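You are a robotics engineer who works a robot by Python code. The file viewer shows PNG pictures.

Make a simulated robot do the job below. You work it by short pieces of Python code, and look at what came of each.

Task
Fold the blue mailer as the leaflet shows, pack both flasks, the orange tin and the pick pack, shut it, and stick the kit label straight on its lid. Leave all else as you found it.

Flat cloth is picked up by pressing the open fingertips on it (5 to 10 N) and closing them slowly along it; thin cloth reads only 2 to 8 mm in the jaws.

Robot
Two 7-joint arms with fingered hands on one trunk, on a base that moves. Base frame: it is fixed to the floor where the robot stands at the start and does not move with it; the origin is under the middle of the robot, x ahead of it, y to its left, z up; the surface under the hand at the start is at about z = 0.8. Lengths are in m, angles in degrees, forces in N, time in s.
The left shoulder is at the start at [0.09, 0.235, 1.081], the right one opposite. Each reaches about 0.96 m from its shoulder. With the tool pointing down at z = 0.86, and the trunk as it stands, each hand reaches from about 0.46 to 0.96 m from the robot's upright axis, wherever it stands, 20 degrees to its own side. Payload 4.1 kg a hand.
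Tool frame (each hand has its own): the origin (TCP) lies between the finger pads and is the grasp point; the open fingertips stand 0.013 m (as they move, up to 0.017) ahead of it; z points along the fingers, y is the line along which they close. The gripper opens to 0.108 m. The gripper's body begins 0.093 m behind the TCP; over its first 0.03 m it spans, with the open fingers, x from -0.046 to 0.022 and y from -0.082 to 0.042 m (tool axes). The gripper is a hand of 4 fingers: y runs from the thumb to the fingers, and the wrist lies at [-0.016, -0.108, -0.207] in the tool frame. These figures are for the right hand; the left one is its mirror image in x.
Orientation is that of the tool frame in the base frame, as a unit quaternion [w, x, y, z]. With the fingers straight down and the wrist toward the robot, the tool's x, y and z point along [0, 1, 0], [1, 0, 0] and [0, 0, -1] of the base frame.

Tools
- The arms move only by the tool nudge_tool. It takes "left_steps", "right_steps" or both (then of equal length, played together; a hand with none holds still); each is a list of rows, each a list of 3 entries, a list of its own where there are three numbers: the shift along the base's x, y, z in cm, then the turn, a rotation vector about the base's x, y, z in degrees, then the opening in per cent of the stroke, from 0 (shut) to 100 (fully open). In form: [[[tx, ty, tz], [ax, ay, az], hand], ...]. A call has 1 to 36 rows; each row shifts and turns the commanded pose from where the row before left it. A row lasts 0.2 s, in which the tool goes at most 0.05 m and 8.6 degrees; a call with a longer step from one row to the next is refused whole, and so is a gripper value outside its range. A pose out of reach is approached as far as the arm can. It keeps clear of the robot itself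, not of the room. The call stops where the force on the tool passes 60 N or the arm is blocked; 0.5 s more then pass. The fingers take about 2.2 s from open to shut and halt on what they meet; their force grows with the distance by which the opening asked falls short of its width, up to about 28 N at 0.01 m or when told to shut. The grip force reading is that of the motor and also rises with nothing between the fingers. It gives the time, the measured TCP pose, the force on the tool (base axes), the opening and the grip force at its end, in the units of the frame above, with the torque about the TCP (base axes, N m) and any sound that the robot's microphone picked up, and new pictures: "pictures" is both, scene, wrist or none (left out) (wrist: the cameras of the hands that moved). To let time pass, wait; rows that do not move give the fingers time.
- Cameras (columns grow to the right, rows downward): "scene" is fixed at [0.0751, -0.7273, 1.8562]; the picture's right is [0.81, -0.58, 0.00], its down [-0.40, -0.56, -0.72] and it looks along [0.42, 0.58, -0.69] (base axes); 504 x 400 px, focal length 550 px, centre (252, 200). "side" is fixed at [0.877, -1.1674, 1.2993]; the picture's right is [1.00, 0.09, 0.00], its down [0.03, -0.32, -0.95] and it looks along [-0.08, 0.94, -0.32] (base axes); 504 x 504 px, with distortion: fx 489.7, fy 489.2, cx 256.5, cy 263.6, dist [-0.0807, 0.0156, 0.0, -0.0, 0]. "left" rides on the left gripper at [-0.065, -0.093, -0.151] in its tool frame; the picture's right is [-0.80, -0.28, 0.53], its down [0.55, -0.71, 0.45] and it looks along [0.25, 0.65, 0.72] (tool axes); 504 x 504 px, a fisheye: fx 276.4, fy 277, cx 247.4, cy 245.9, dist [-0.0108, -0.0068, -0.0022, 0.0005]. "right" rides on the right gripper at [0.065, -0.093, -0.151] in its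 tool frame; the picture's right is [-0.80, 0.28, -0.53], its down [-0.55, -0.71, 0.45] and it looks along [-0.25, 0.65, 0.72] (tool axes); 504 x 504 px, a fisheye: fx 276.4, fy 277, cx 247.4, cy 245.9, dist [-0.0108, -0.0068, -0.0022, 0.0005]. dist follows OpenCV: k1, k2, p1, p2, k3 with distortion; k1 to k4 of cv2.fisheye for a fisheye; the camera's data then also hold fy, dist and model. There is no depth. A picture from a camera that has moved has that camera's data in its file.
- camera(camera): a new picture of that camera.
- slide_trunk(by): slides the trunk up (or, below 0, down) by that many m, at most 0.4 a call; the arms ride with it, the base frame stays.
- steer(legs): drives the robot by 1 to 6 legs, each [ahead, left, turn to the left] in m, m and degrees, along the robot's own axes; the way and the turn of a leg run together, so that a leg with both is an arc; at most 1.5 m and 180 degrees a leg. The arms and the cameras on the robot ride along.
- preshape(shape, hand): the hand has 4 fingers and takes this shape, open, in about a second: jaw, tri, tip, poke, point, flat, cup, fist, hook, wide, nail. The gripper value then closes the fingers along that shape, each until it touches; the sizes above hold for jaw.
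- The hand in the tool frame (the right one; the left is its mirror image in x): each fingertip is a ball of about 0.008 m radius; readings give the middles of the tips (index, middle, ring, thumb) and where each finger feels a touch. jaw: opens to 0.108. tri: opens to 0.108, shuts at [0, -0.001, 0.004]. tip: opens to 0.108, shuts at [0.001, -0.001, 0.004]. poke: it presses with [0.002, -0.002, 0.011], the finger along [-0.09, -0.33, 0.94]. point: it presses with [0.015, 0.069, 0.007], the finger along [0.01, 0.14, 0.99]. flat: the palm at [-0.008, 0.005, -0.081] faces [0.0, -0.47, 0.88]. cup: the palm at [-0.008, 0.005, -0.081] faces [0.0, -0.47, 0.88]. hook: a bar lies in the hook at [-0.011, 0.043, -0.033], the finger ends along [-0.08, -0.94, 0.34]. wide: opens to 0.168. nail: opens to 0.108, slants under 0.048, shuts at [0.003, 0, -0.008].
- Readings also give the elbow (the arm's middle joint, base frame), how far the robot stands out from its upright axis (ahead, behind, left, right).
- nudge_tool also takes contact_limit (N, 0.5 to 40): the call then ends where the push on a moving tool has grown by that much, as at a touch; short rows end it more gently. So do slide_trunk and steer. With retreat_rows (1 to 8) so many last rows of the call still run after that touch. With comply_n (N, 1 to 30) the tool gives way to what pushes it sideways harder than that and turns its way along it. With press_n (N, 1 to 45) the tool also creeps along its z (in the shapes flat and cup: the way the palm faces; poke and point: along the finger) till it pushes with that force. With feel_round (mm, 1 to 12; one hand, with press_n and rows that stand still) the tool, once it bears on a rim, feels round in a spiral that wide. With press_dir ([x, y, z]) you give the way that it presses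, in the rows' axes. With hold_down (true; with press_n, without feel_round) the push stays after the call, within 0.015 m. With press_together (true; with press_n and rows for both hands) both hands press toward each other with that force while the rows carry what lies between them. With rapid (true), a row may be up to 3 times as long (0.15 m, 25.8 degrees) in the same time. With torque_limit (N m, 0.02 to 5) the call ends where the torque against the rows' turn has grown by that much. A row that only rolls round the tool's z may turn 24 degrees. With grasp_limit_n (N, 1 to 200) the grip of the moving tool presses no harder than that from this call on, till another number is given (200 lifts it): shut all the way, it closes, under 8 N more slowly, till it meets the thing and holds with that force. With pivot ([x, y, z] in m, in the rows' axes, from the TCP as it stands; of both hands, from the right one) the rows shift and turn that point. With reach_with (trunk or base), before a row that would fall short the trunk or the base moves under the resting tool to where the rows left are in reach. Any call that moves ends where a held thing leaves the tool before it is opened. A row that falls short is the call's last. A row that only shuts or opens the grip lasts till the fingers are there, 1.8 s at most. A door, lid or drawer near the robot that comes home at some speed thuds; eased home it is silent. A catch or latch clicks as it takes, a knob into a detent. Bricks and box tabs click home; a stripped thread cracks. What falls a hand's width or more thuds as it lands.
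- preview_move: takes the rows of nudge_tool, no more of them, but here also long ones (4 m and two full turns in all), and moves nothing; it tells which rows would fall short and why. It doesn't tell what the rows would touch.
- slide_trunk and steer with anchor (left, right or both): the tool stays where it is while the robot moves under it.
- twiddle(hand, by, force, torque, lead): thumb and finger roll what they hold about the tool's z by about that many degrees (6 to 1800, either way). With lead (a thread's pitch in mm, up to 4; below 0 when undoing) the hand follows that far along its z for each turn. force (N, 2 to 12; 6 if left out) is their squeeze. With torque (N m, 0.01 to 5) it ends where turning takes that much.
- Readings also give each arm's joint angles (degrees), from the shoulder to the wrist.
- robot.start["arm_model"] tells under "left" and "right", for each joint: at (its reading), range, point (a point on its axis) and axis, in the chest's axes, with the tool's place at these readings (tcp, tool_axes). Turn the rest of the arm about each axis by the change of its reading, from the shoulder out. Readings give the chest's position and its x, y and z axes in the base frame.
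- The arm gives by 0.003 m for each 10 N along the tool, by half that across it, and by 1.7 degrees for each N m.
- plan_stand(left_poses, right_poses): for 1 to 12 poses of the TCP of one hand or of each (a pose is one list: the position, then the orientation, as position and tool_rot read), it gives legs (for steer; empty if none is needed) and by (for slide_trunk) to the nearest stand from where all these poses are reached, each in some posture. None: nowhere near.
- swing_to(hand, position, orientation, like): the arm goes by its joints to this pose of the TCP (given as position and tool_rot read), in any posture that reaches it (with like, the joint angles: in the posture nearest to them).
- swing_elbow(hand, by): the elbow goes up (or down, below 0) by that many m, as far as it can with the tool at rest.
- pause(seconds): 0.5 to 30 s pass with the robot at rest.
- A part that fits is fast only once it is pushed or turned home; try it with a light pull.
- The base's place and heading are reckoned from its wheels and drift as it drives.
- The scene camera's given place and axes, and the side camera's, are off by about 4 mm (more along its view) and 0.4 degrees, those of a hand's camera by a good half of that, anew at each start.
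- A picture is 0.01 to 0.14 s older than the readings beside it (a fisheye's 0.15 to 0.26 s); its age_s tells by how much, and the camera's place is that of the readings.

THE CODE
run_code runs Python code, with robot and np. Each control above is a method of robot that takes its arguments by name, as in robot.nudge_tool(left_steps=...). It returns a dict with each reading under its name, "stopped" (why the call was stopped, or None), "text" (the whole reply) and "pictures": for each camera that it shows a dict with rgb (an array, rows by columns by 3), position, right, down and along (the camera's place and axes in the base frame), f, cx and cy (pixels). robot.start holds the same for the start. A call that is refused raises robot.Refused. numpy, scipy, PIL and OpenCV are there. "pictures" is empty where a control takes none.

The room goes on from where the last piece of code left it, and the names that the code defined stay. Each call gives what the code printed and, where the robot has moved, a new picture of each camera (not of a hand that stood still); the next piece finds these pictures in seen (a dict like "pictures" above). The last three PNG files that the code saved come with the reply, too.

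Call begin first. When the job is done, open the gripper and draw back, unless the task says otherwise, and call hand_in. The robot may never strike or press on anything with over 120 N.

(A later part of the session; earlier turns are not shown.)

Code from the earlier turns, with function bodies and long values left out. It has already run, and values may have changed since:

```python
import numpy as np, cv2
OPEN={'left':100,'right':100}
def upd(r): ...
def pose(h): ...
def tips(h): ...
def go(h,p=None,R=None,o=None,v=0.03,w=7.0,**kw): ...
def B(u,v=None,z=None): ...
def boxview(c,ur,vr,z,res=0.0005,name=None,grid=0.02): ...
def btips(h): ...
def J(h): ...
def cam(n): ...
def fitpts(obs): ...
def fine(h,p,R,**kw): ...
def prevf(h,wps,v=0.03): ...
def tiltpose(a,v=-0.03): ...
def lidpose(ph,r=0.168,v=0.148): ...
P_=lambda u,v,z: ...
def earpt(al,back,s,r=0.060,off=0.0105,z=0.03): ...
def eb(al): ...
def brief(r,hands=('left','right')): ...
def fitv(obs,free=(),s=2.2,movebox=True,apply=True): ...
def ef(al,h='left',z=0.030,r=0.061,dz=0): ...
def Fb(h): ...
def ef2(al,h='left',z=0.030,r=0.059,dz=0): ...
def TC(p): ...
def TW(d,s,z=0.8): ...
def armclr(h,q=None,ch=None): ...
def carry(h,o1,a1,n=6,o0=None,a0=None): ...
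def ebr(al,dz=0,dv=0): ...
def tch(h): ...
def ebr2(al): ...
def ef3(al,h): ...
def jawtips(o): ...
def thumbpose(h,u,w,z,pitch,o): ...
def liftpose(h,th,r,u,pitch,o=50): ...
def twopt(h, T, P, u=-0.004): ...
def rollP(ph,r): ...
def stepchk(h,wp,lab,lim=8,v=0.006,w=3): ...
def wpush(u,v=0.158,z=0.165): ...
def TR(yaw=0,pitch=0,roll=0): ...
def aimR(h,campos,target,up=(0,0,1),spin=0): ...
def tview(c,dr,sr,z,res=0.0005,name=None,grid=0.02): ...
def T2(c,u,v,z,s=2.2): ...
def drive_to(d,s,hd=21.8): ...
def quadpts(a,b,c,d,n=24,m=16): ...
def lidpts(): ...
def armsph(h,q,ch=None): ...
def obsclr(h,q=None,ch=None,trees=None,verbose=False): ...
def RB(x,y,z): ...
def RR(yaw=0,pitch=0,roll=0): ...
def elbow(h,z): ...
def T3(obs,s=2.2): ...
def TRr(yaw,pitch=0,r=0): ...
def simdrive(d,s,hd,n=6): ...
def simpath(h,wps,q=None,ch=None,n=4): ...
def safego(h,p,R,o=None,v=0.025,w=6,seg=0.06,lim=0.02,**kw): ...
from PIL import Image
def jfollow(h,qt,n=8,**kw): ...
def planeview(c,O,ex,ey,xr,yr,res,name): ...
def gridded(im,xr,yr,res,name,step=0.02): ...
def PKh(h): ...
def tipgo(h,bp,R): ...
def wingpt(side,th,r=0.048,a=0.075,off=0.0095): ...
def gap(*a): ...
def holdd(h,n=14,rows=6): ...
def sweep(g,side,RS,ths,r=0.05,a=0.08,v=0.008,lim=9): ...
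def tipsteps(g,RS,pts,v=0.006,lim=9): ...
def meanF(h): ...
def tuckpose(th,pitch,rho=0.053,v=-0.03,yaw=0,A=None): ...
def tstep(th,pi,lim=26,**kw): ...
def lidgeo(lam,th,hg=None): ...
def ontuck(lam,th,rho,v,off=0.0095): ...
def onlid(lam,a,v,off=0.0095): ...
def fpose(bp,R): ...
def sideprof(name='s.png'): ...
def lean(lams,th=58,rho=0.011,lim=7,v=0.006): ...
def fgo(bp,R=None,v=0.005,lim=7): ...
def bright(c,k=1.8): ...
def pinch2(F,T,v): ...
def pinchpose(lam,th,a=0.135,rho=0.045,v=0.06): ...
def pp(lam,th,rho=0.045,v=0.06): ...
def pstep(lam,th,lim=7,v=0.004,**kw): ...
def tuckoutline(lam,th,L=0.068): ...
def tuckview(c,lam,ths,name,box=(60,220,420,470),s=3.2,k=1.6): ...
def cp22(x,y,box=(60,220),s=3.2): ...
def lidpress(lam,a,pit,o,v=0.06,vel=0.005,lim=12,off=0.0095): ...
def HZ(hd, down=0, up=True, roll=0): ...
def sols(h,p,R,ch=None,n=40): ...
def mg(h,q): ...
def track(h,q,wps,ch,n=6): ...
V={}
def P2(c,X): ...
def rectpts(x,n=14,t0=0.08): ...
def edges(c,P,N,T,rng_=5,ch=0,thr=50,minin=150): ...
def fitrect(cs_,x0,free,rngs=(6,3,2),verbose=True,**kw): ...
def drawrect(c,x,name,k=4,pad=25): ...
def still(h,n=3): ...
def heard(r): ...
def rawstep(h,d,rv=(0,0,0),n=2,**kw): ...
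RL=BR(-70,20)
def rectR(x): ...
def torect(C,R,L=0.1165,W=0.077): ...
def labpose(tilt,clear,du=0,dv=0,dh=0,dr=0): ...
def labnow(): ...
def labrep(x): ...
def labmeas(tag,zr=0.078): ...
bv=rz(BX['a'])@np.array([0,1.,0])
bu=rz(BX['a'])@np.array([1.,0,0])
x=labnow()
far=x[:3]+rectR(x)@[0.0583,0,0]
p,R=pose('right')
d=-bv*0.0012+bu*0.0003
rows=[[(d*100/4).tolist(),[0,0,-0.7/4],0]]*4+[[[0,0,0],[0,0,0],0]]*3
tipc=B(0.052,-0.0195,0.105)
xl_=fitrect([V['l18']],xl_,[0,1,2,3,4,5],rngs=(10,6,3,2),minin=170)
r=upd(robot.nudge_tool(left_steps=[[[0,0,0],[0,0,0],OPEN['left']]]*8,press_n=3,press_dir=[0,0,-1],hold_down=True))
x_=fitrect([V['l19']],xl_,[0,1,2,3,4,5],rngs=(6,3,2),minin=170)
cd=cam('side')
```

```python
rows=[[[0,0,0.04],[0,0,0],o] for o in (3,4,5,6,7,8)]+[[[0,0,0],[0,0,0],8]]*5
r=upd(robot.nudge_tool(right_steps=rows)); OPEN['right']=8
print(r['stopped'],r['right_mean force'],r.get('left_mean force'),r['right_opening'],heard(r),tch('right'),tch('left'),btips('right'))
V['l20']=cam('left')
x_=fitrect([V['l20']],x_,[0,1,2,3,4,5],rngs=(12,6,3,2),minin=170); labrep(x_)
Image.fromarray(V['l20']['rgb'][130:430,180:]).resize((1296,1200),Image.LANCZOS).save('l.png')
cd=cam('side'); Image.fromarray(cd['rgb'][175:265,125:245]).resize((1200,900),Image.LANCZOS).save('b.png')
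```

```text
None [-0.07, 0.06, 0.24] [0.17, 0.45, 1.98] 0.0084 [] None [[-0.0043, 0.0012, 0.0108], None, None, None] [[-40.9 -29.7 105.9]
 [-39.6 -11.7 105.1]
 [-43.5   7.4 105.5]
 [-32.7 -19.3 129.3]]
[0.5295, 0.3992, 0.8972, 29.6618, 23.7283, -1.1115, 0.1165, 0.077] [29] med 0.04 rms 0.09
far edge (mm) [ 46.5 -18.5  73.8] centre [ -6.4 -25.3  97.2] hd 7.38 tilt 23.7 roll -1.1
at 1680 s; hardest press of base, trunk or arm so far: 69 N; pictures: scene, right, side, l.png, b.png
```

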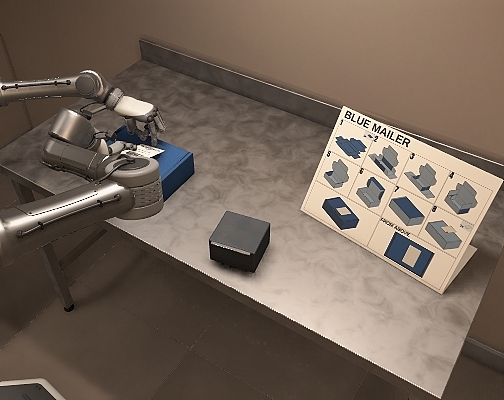

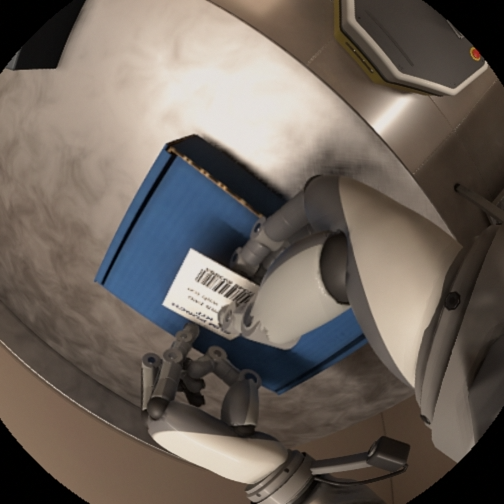

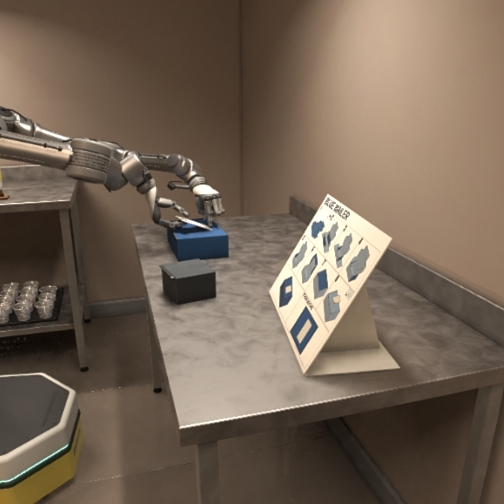

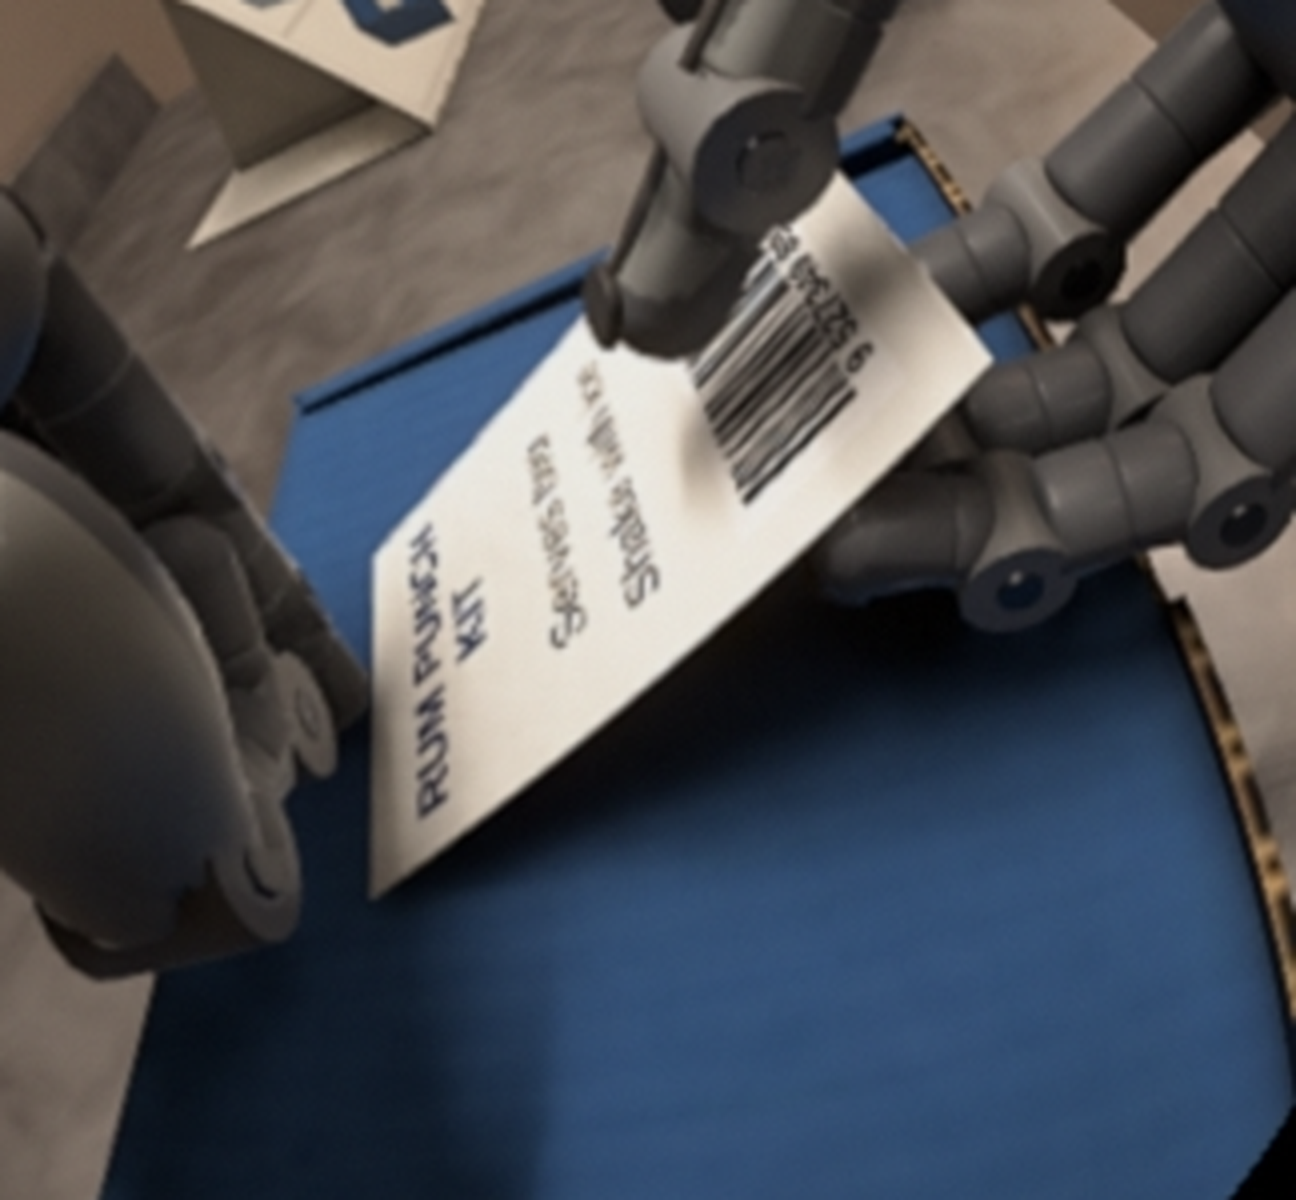

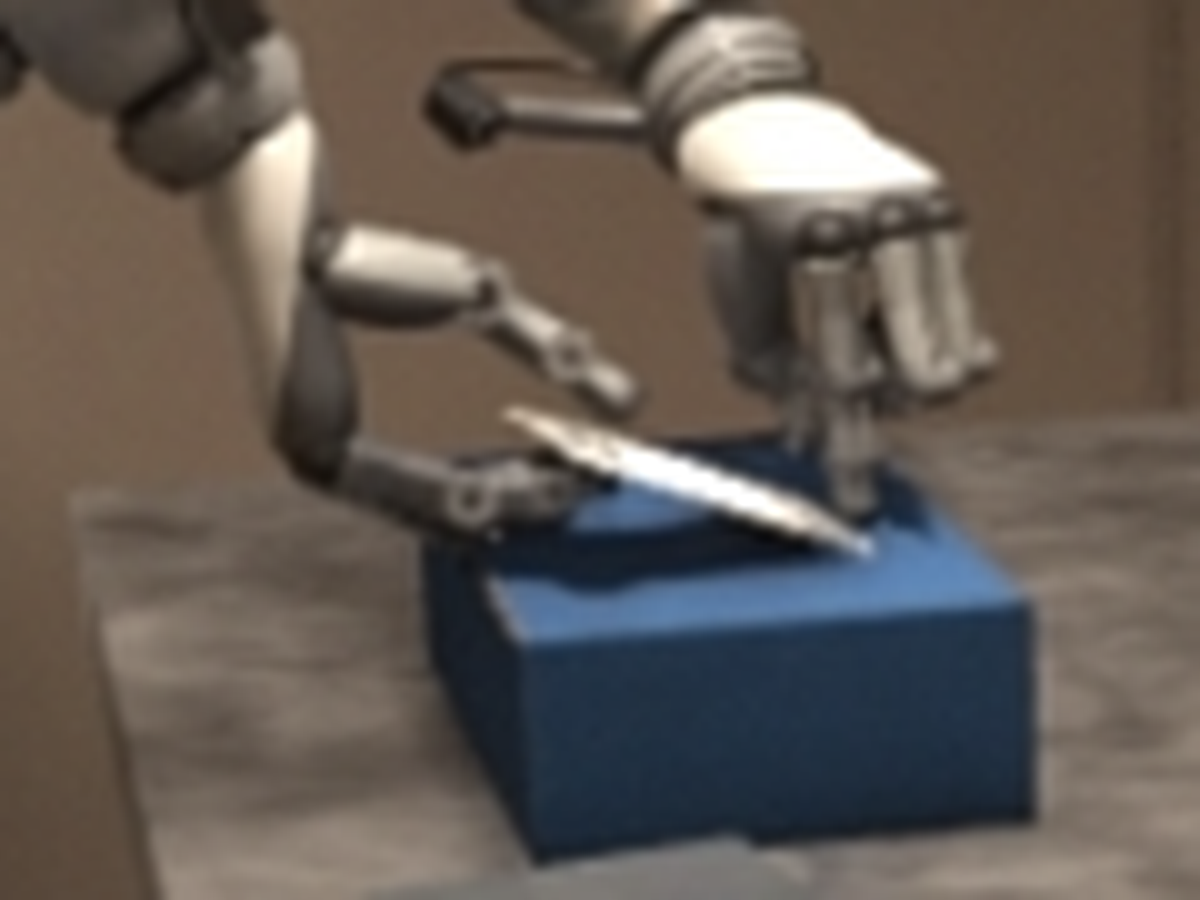

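```python
r=rawstep('left',bu*0.004+[0,0,0.012],n=4); print(r['stopped'],tch('left'))
safego('left',B(0.07,0.0,0.17)-RL@PKh('left'),RL,None,v=0.02,lim=0.0)
upd(robot.pause(seconds=0.6))
XL={'l':x_.copy(),'r':x_.copy()}
def labm(tag,big=False,pics=True):
    V['r'+tag]=cam('right'); V['l'+tag]=cam('left')
    XL['l']=fitrect([V['l'+tag]],XL['l'],[0,1,2,3,4,5],rngs=(16,10,6,3,2) if big else (8,4,2),minin=185); labrep(XL['l'])
    if pics:
        ims=[np.array(boxview(V[k],(-0.10,0.10),(-0.14,0.14),z,0.0004,None,0.02)) for k,z in (('r'+tag,0.077),('l'+tag,0.0745))]
        Image.fromarray(np.hstack(ims)).save('c.png')
        cd=cam('side'); Image.fromarray(cd['rgb'][175:265,125:245]).resize((1200,900),Image.LANCZOS).save('b.png')
        drawrect(V['l'+tag],XL['l'],'l.png',k=5,pad=40)
    return XL['l']
labm('21',True); print(btips('right'))
```

```text
None None
left [0.2588 0.0258 0.9727] {'leaf': 0.461, 'lid': 0.094, 'disp': 0.333, 'wall': 0.408, 'table': 0.278} [66, 38, -51, 70, 100, -46, -35] 1.1363
[0.5293, 0.3999, 0.8969, 29.6095, 23.6409, -1.1321, 0.1165, 0.077] [45] med 0.09 rms 0.07
far edge (mm) [ 46.6 -17.8  73.6] centre [ -6.3 -24.6  96.9] hd 7.33 tilt 23.6 roll -1.1
[[-40.7 -29.9 105.6]
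 [-39.4 -11.9 104.8]
 [-43.3   7.2 105.2]
 [-32.4 -19.5 129. ]]
at 1684 s; hardest press of base, trunk or arm so far: 69 N; pictures: scene, left, side, c.png, b.png, l.png
```

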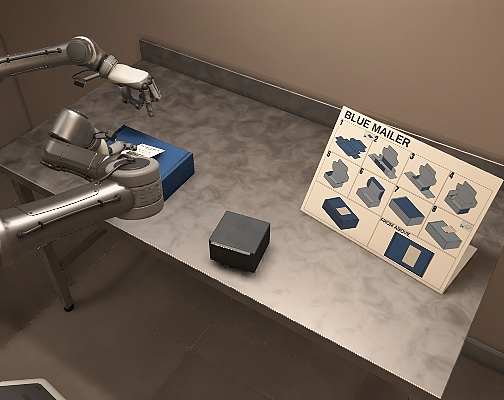

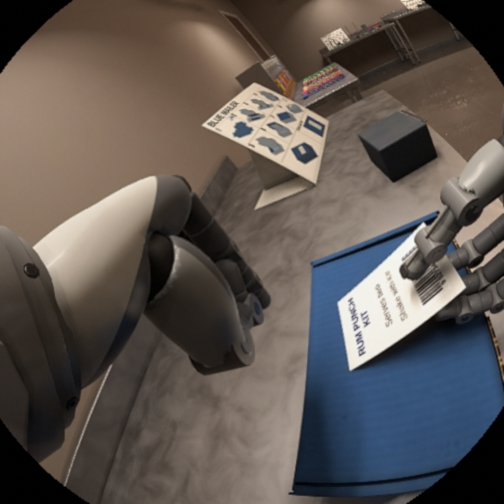

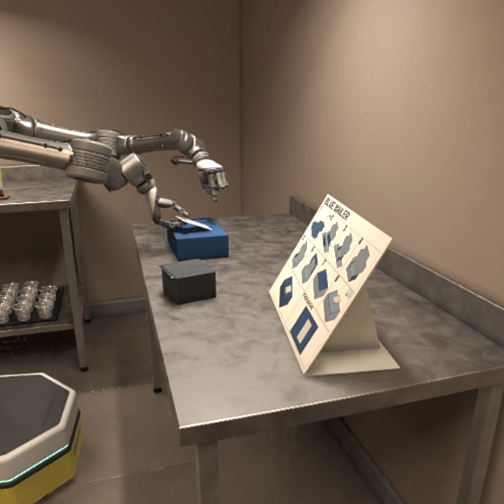

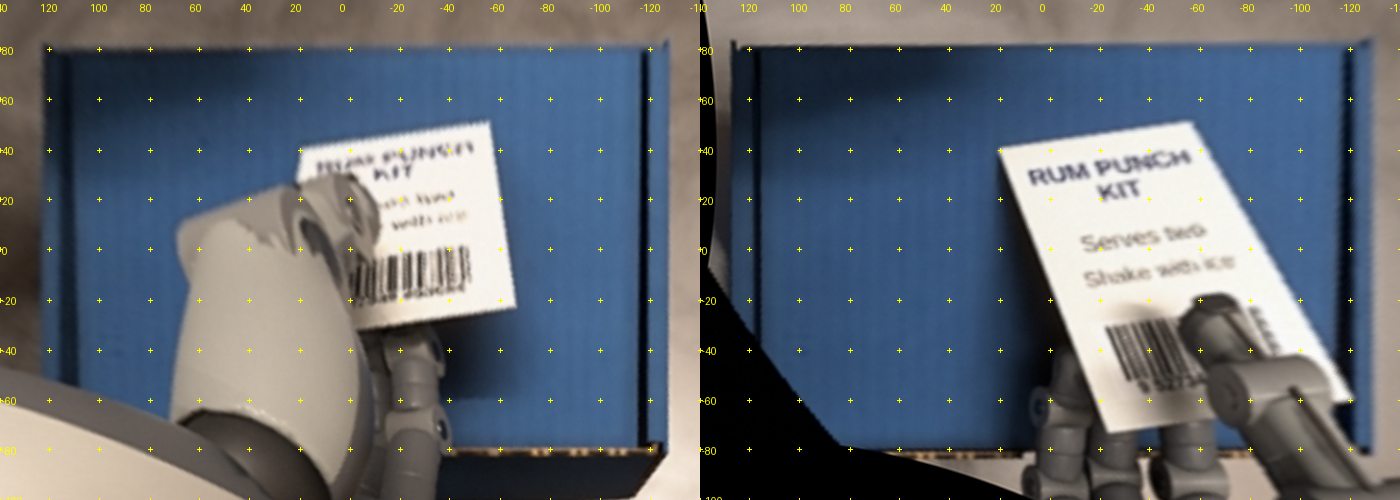

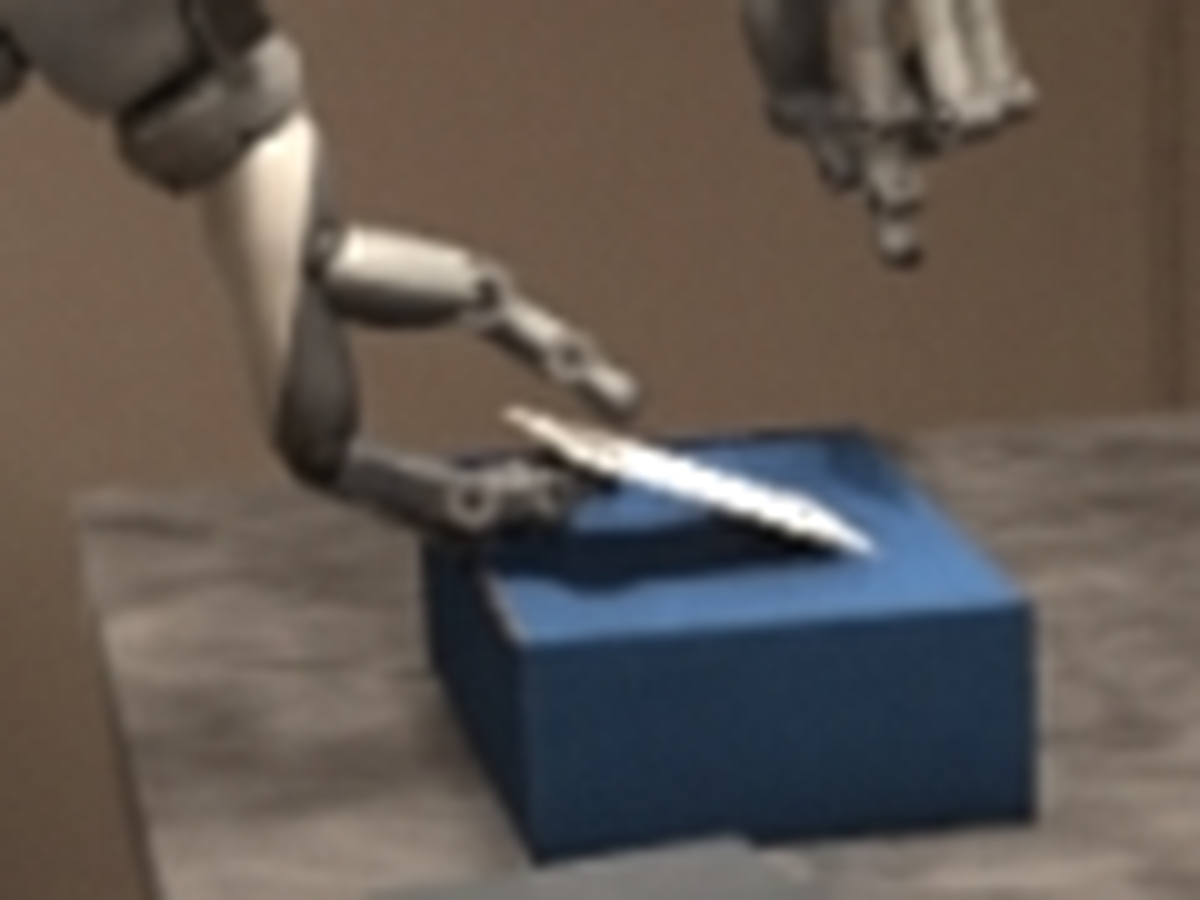

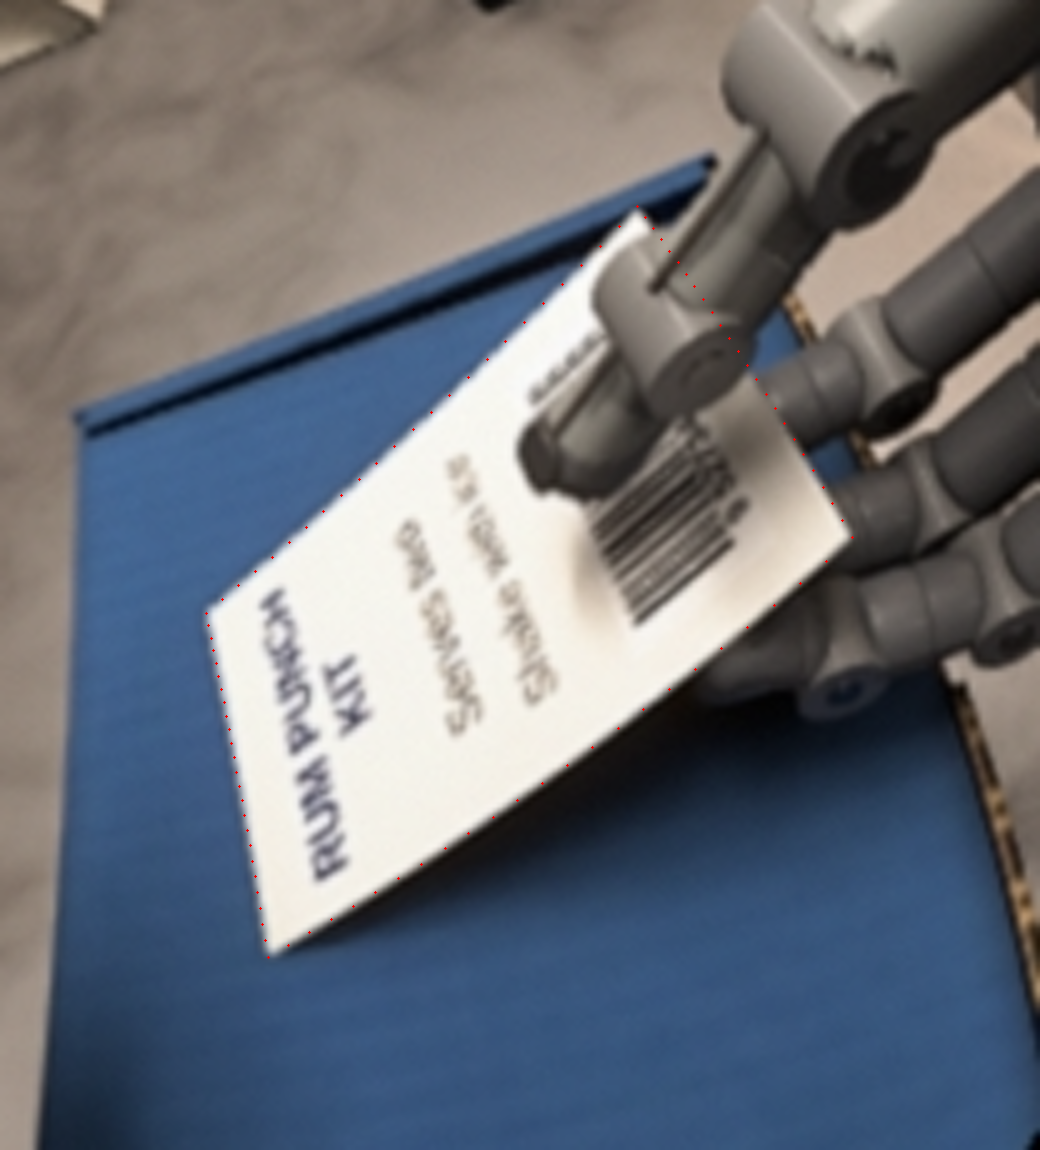

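```python
r=rawstep('right',-bu*0.005,n=3); r=upd(robot.pause(seconds=0.6)); print(r['right_mean force'],btips('right')[:3])
labm('22',True);
```

```text
[0.2, -0.04, 0.04] [[-45.9 -28.1 105.4]
 [-44.6 -10.1 104.6]
 [-48.5   9.  105. ]]
[0.5281, 0.3996, 0.8958, 29.0669, 22.6451, -1.1633, 0.1165, 0.077] [45] med 0.09 rms 0.09
far edge (mm) [ 45.8 -18.1  73.4] centre [ -7.5 -24.4  95.8] hd 6.79 tilt 22.6 roll -1.2
at 1686 s; hardest press of base, trunk or arm so far: 69 N; pictures: scene, right, side, c.png, b.png, l.png
```

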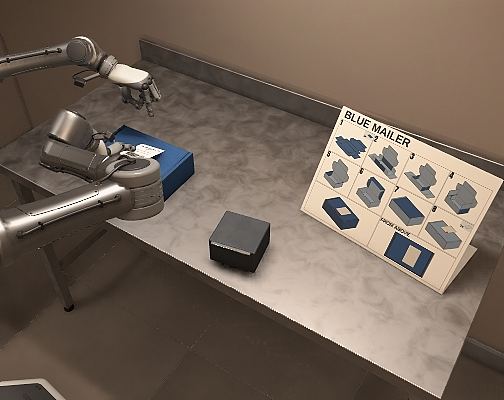

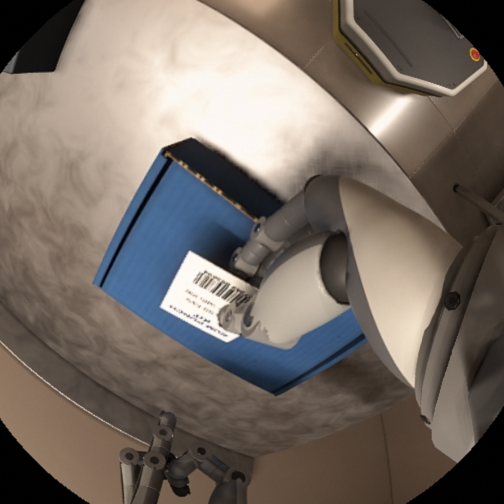

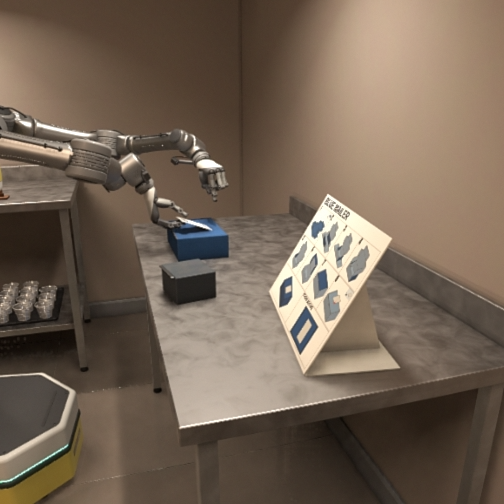

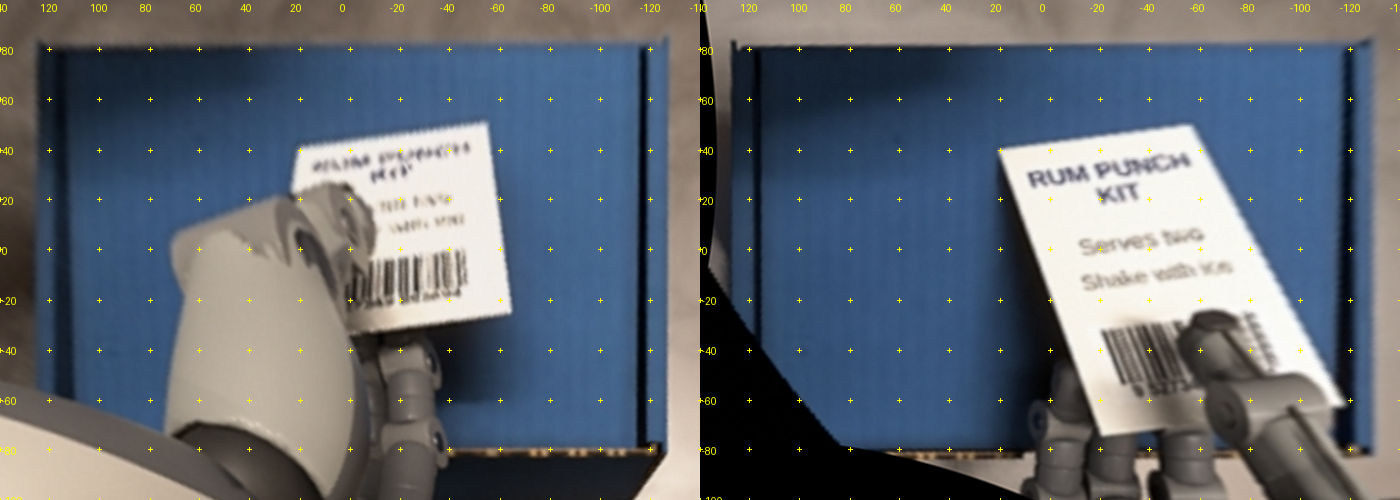

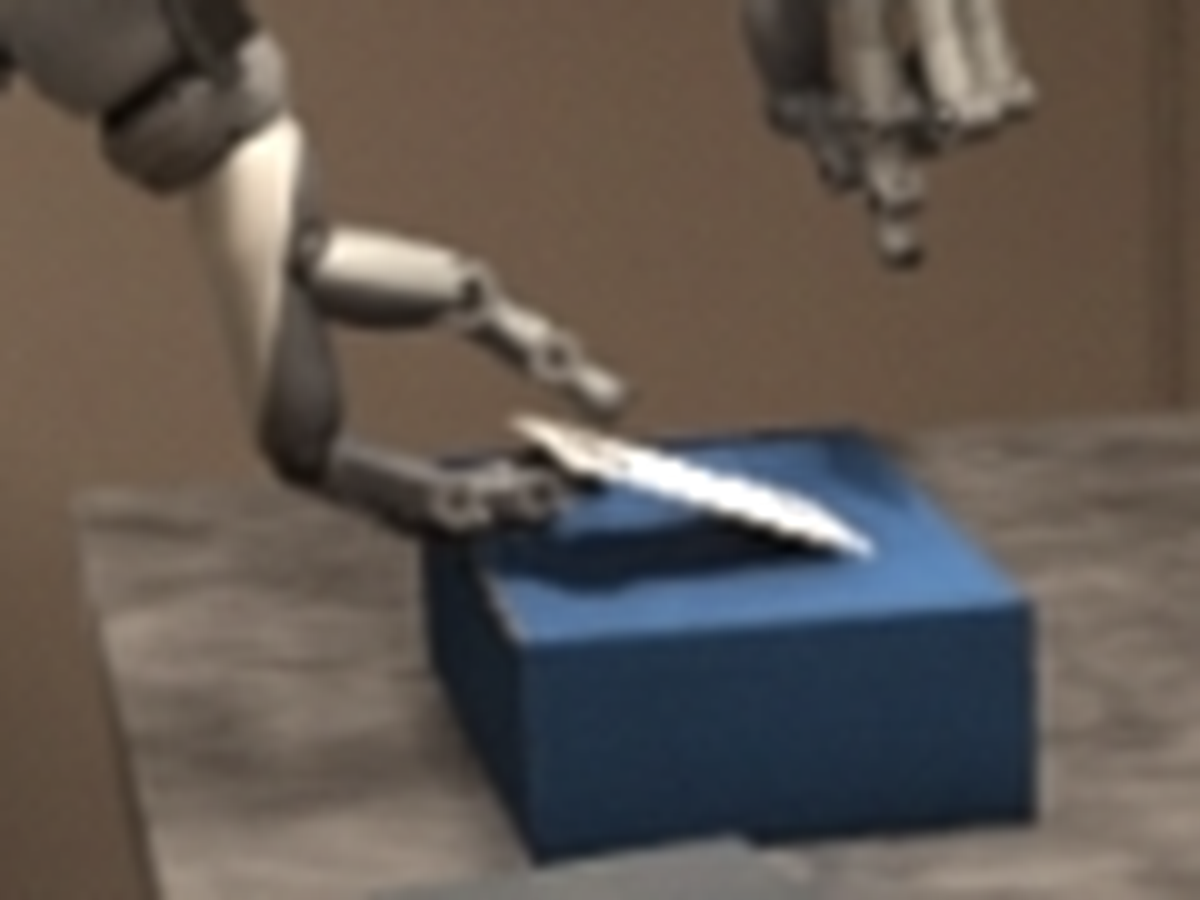

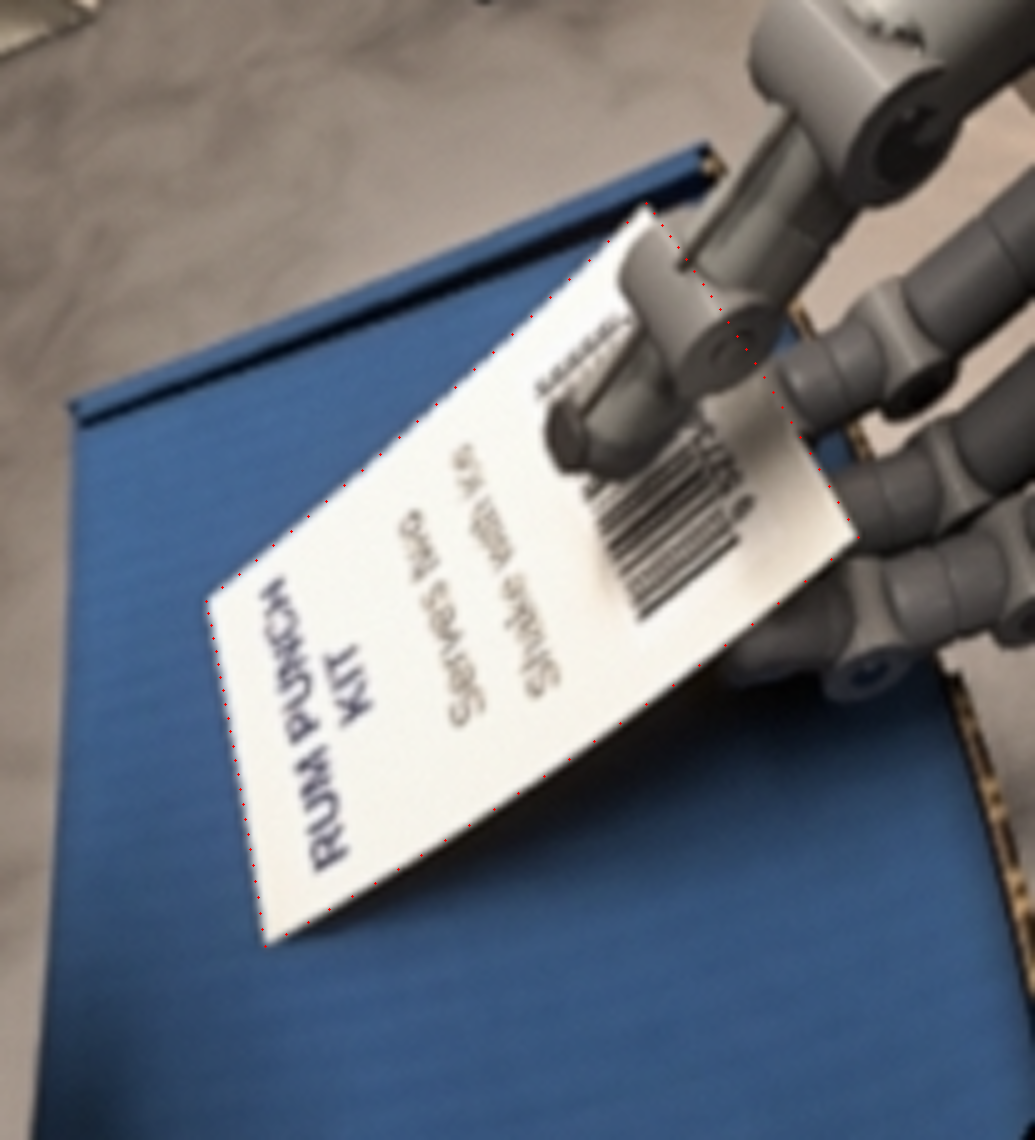

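```python
def pivstep(h,pt,d,rv,n=5):
    p,R=pose(h); rows=[[(np.array(d,float)*100/n).tolist(),(np.array(rv,float)/n).tolist(),OPEN[h]]]*n+[[[0,0,0],[0,0,0],OPEN[h]]]*3
    r=upd(robot.nudge_tool(**{h+'_steps':rows},pivot=(pt-p).tolist())); 
    if r['stopped']: print(r['stopped'])
    return r
r=pivstep('right',tips('right')[0],[0,0,0.001],-bu*4+bv*5+np.array([0,0,2.]),n=6); r=upd(robot.pause(seconds=0.6)); print(r['right_mean force'],btips('right').tolist())
labm('23',True,False)
r=rawstep('right',bu*0.006+bv*0.005,n=5); r=upd(robot.pause(seconds=0.6)); print(r['right_mean force'],btips('right').tolist())
labm('24',True);
```

```text
[0.2, -0.02, 0.07] [[-46.1, -28.8, 104.7], [-45.5, -10.9, 102.7], [-50.1, 8.0, 102.2], [-36.2, -16.6, 126.6]]
[0.5289, 0.4005, 0.8959, 28.7353, 22.6322, -1.1368, 0.1165, 0.077] [45] med 0.08 rms 0.09
far edge (mm) [ 46.9 -17.8  73.5] centre [ -6.5 -23.9  95.9] hd 6.46 tilt 22.6 roll -1.1
[0.16, -0.17, 0.21] [[-38.0, -23.8, 105.8], [-37.4, -5.9, 103.8], [-42.0, 13.0, 103.3], [-28.1, -11.6, 127.7]]
[0.5324, 0.4054, 0.8963, 26.3576, 22.8555, -1.0586, 0.1165, 0.077] [45] med 0.1 rms 0.11
far edge (mm) [ 52.2 -16.9  73.6] centre [ -1.4 -20.7  96.3] hd 4.08 tilt 22.9 roll -1.1
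at 1690 s; hardest press of base, trunk or arm so far: 69 N; pictures: scene, right, side, c.png, b.png, l.png
```

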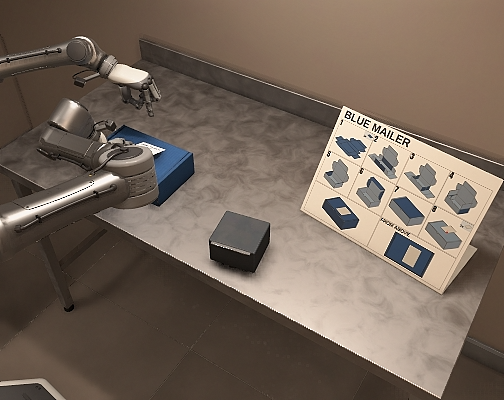

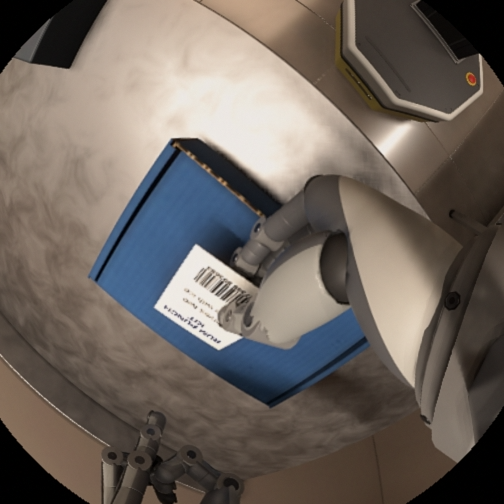

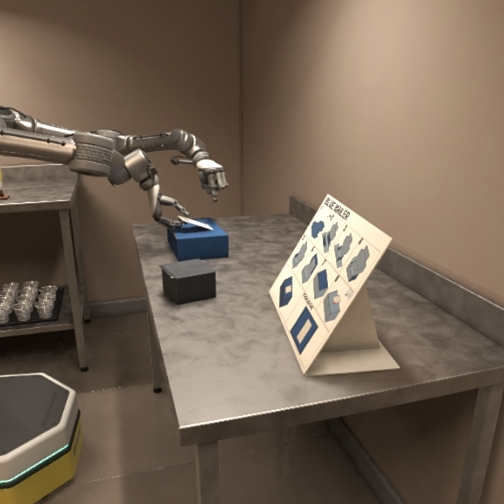

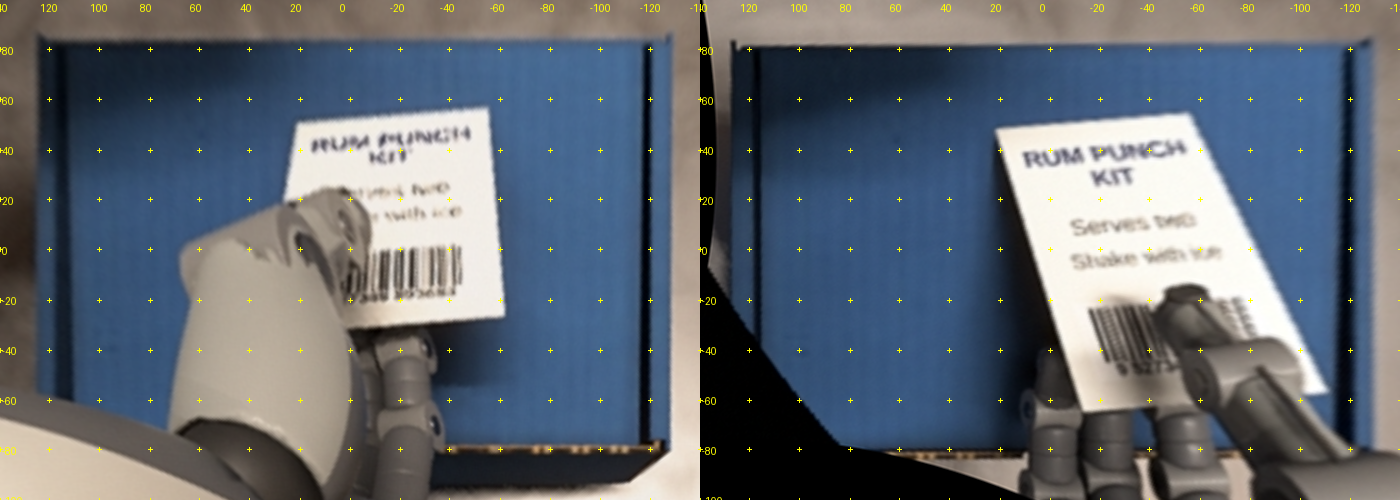

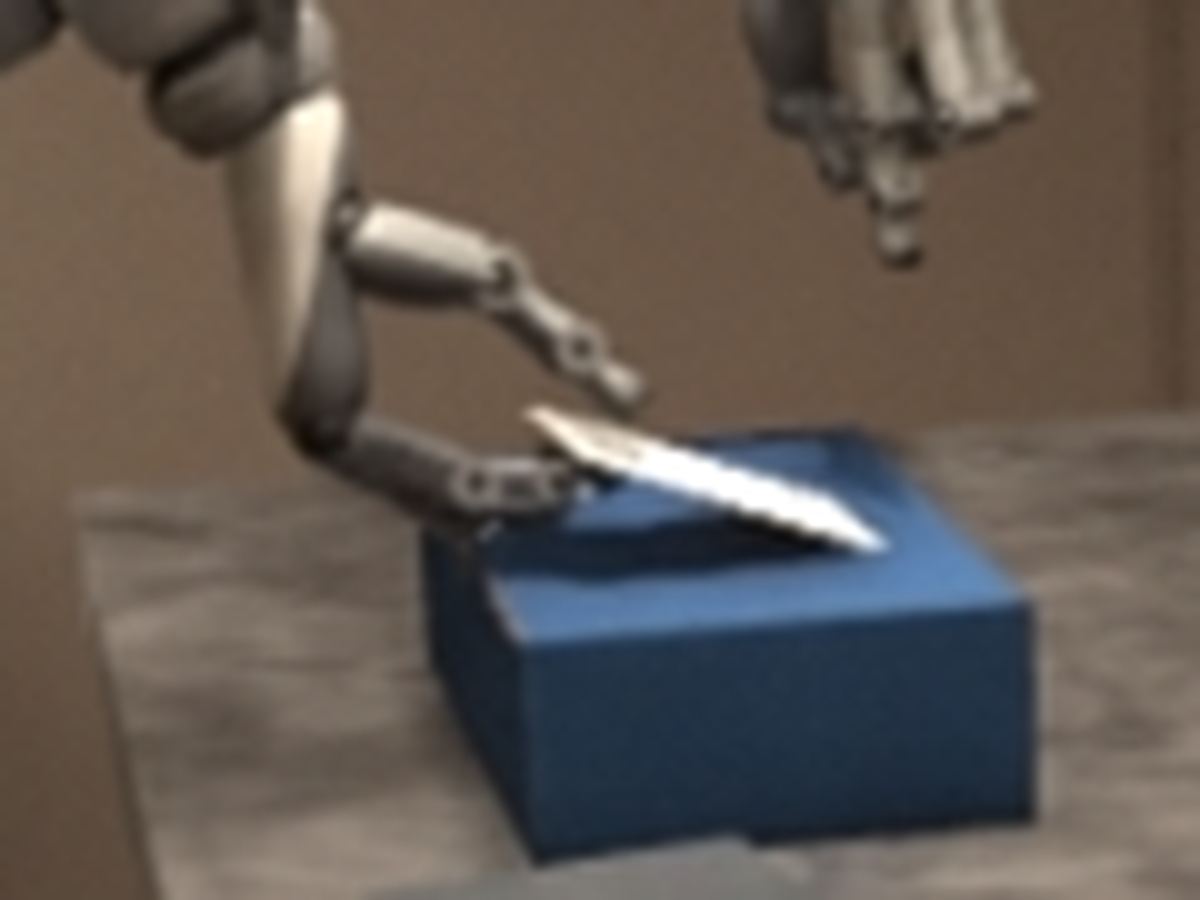

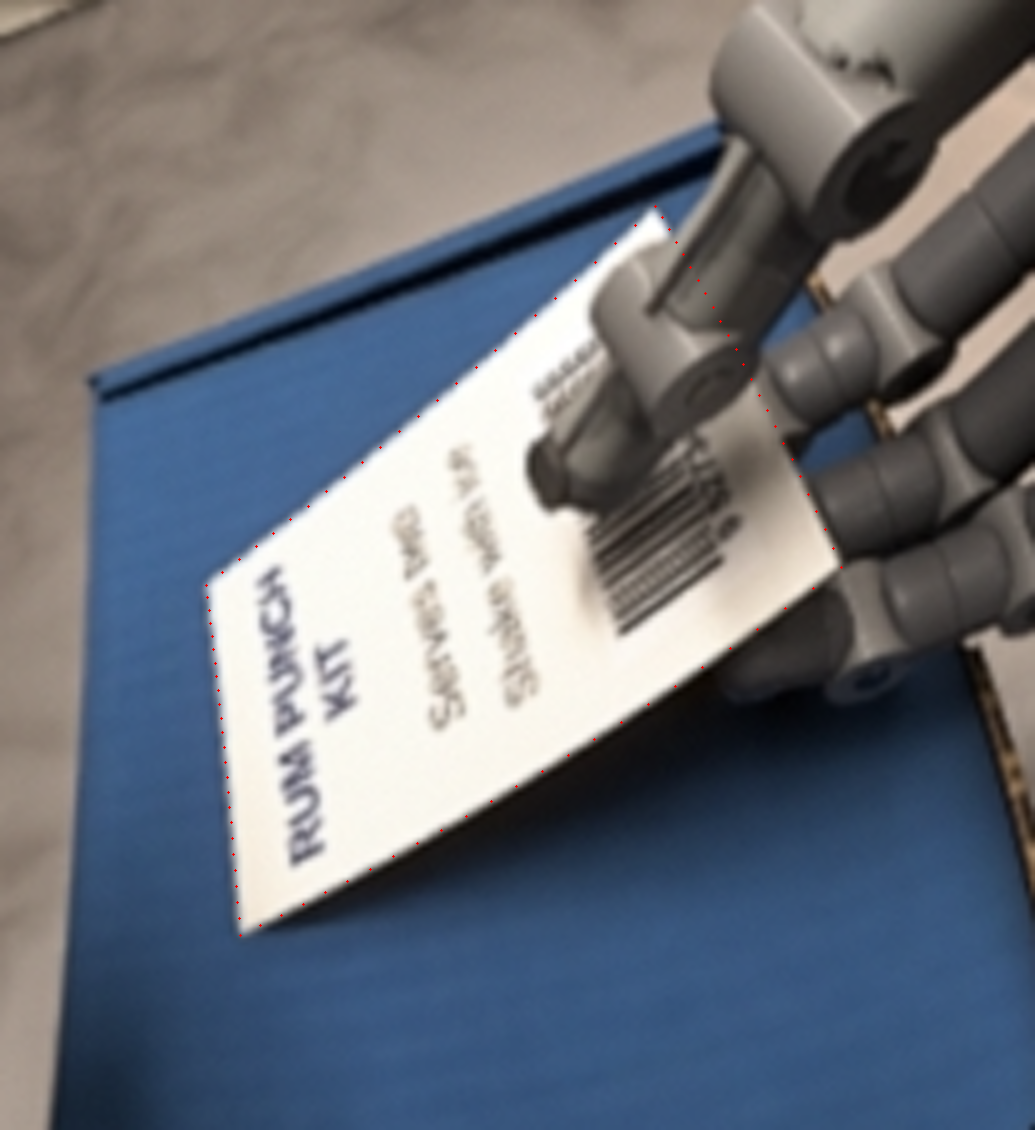

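```python
r=pivstep('right',tips('right')[0],[0,0,0.002],bu*4-bv*3,n=6)
rows=[[[0,0,0],[0,0,0],o] for o in (4,4,0,0,0,0,0,0,0,0)]
r=upd(robot.nudge_tool(right_steps=rows,grasp_limit_n=7)); OPEN['right']=0
r=upd(robot.pause(seconds=1)); print(r['right_mean force'],tch('right'),r['right_grip_force'])
x=XL['l'].copy(); x[2]+=0.006; XL['l']=x
labm('25',True);
```

```text
[-0.06, 0.08, 0.09] [[0.0092, 0.0015, 0.0049], [-0.0094, -0.0016, 0.0039], [-0.0281, -0.004, 0.0002], [0.0009, 0.0002, 0.0034]] 7.0
[0.5364, 0.4072, 0.9023, 27.1106, 20.4023, 5.6821, 0.1165, 0.077] [46] med 0.09 rms 0.12
far edge (mm) [ 57.5 -15.9  82. ] centre [  3.1 -20.5 102.3] hd 4.83 tilt 20.4 roll 5.7
at 1696 s; hardest press of base, trunk or arm so far: 69 N; pictures: scene, right, side, c.png, b.png, l.png
```

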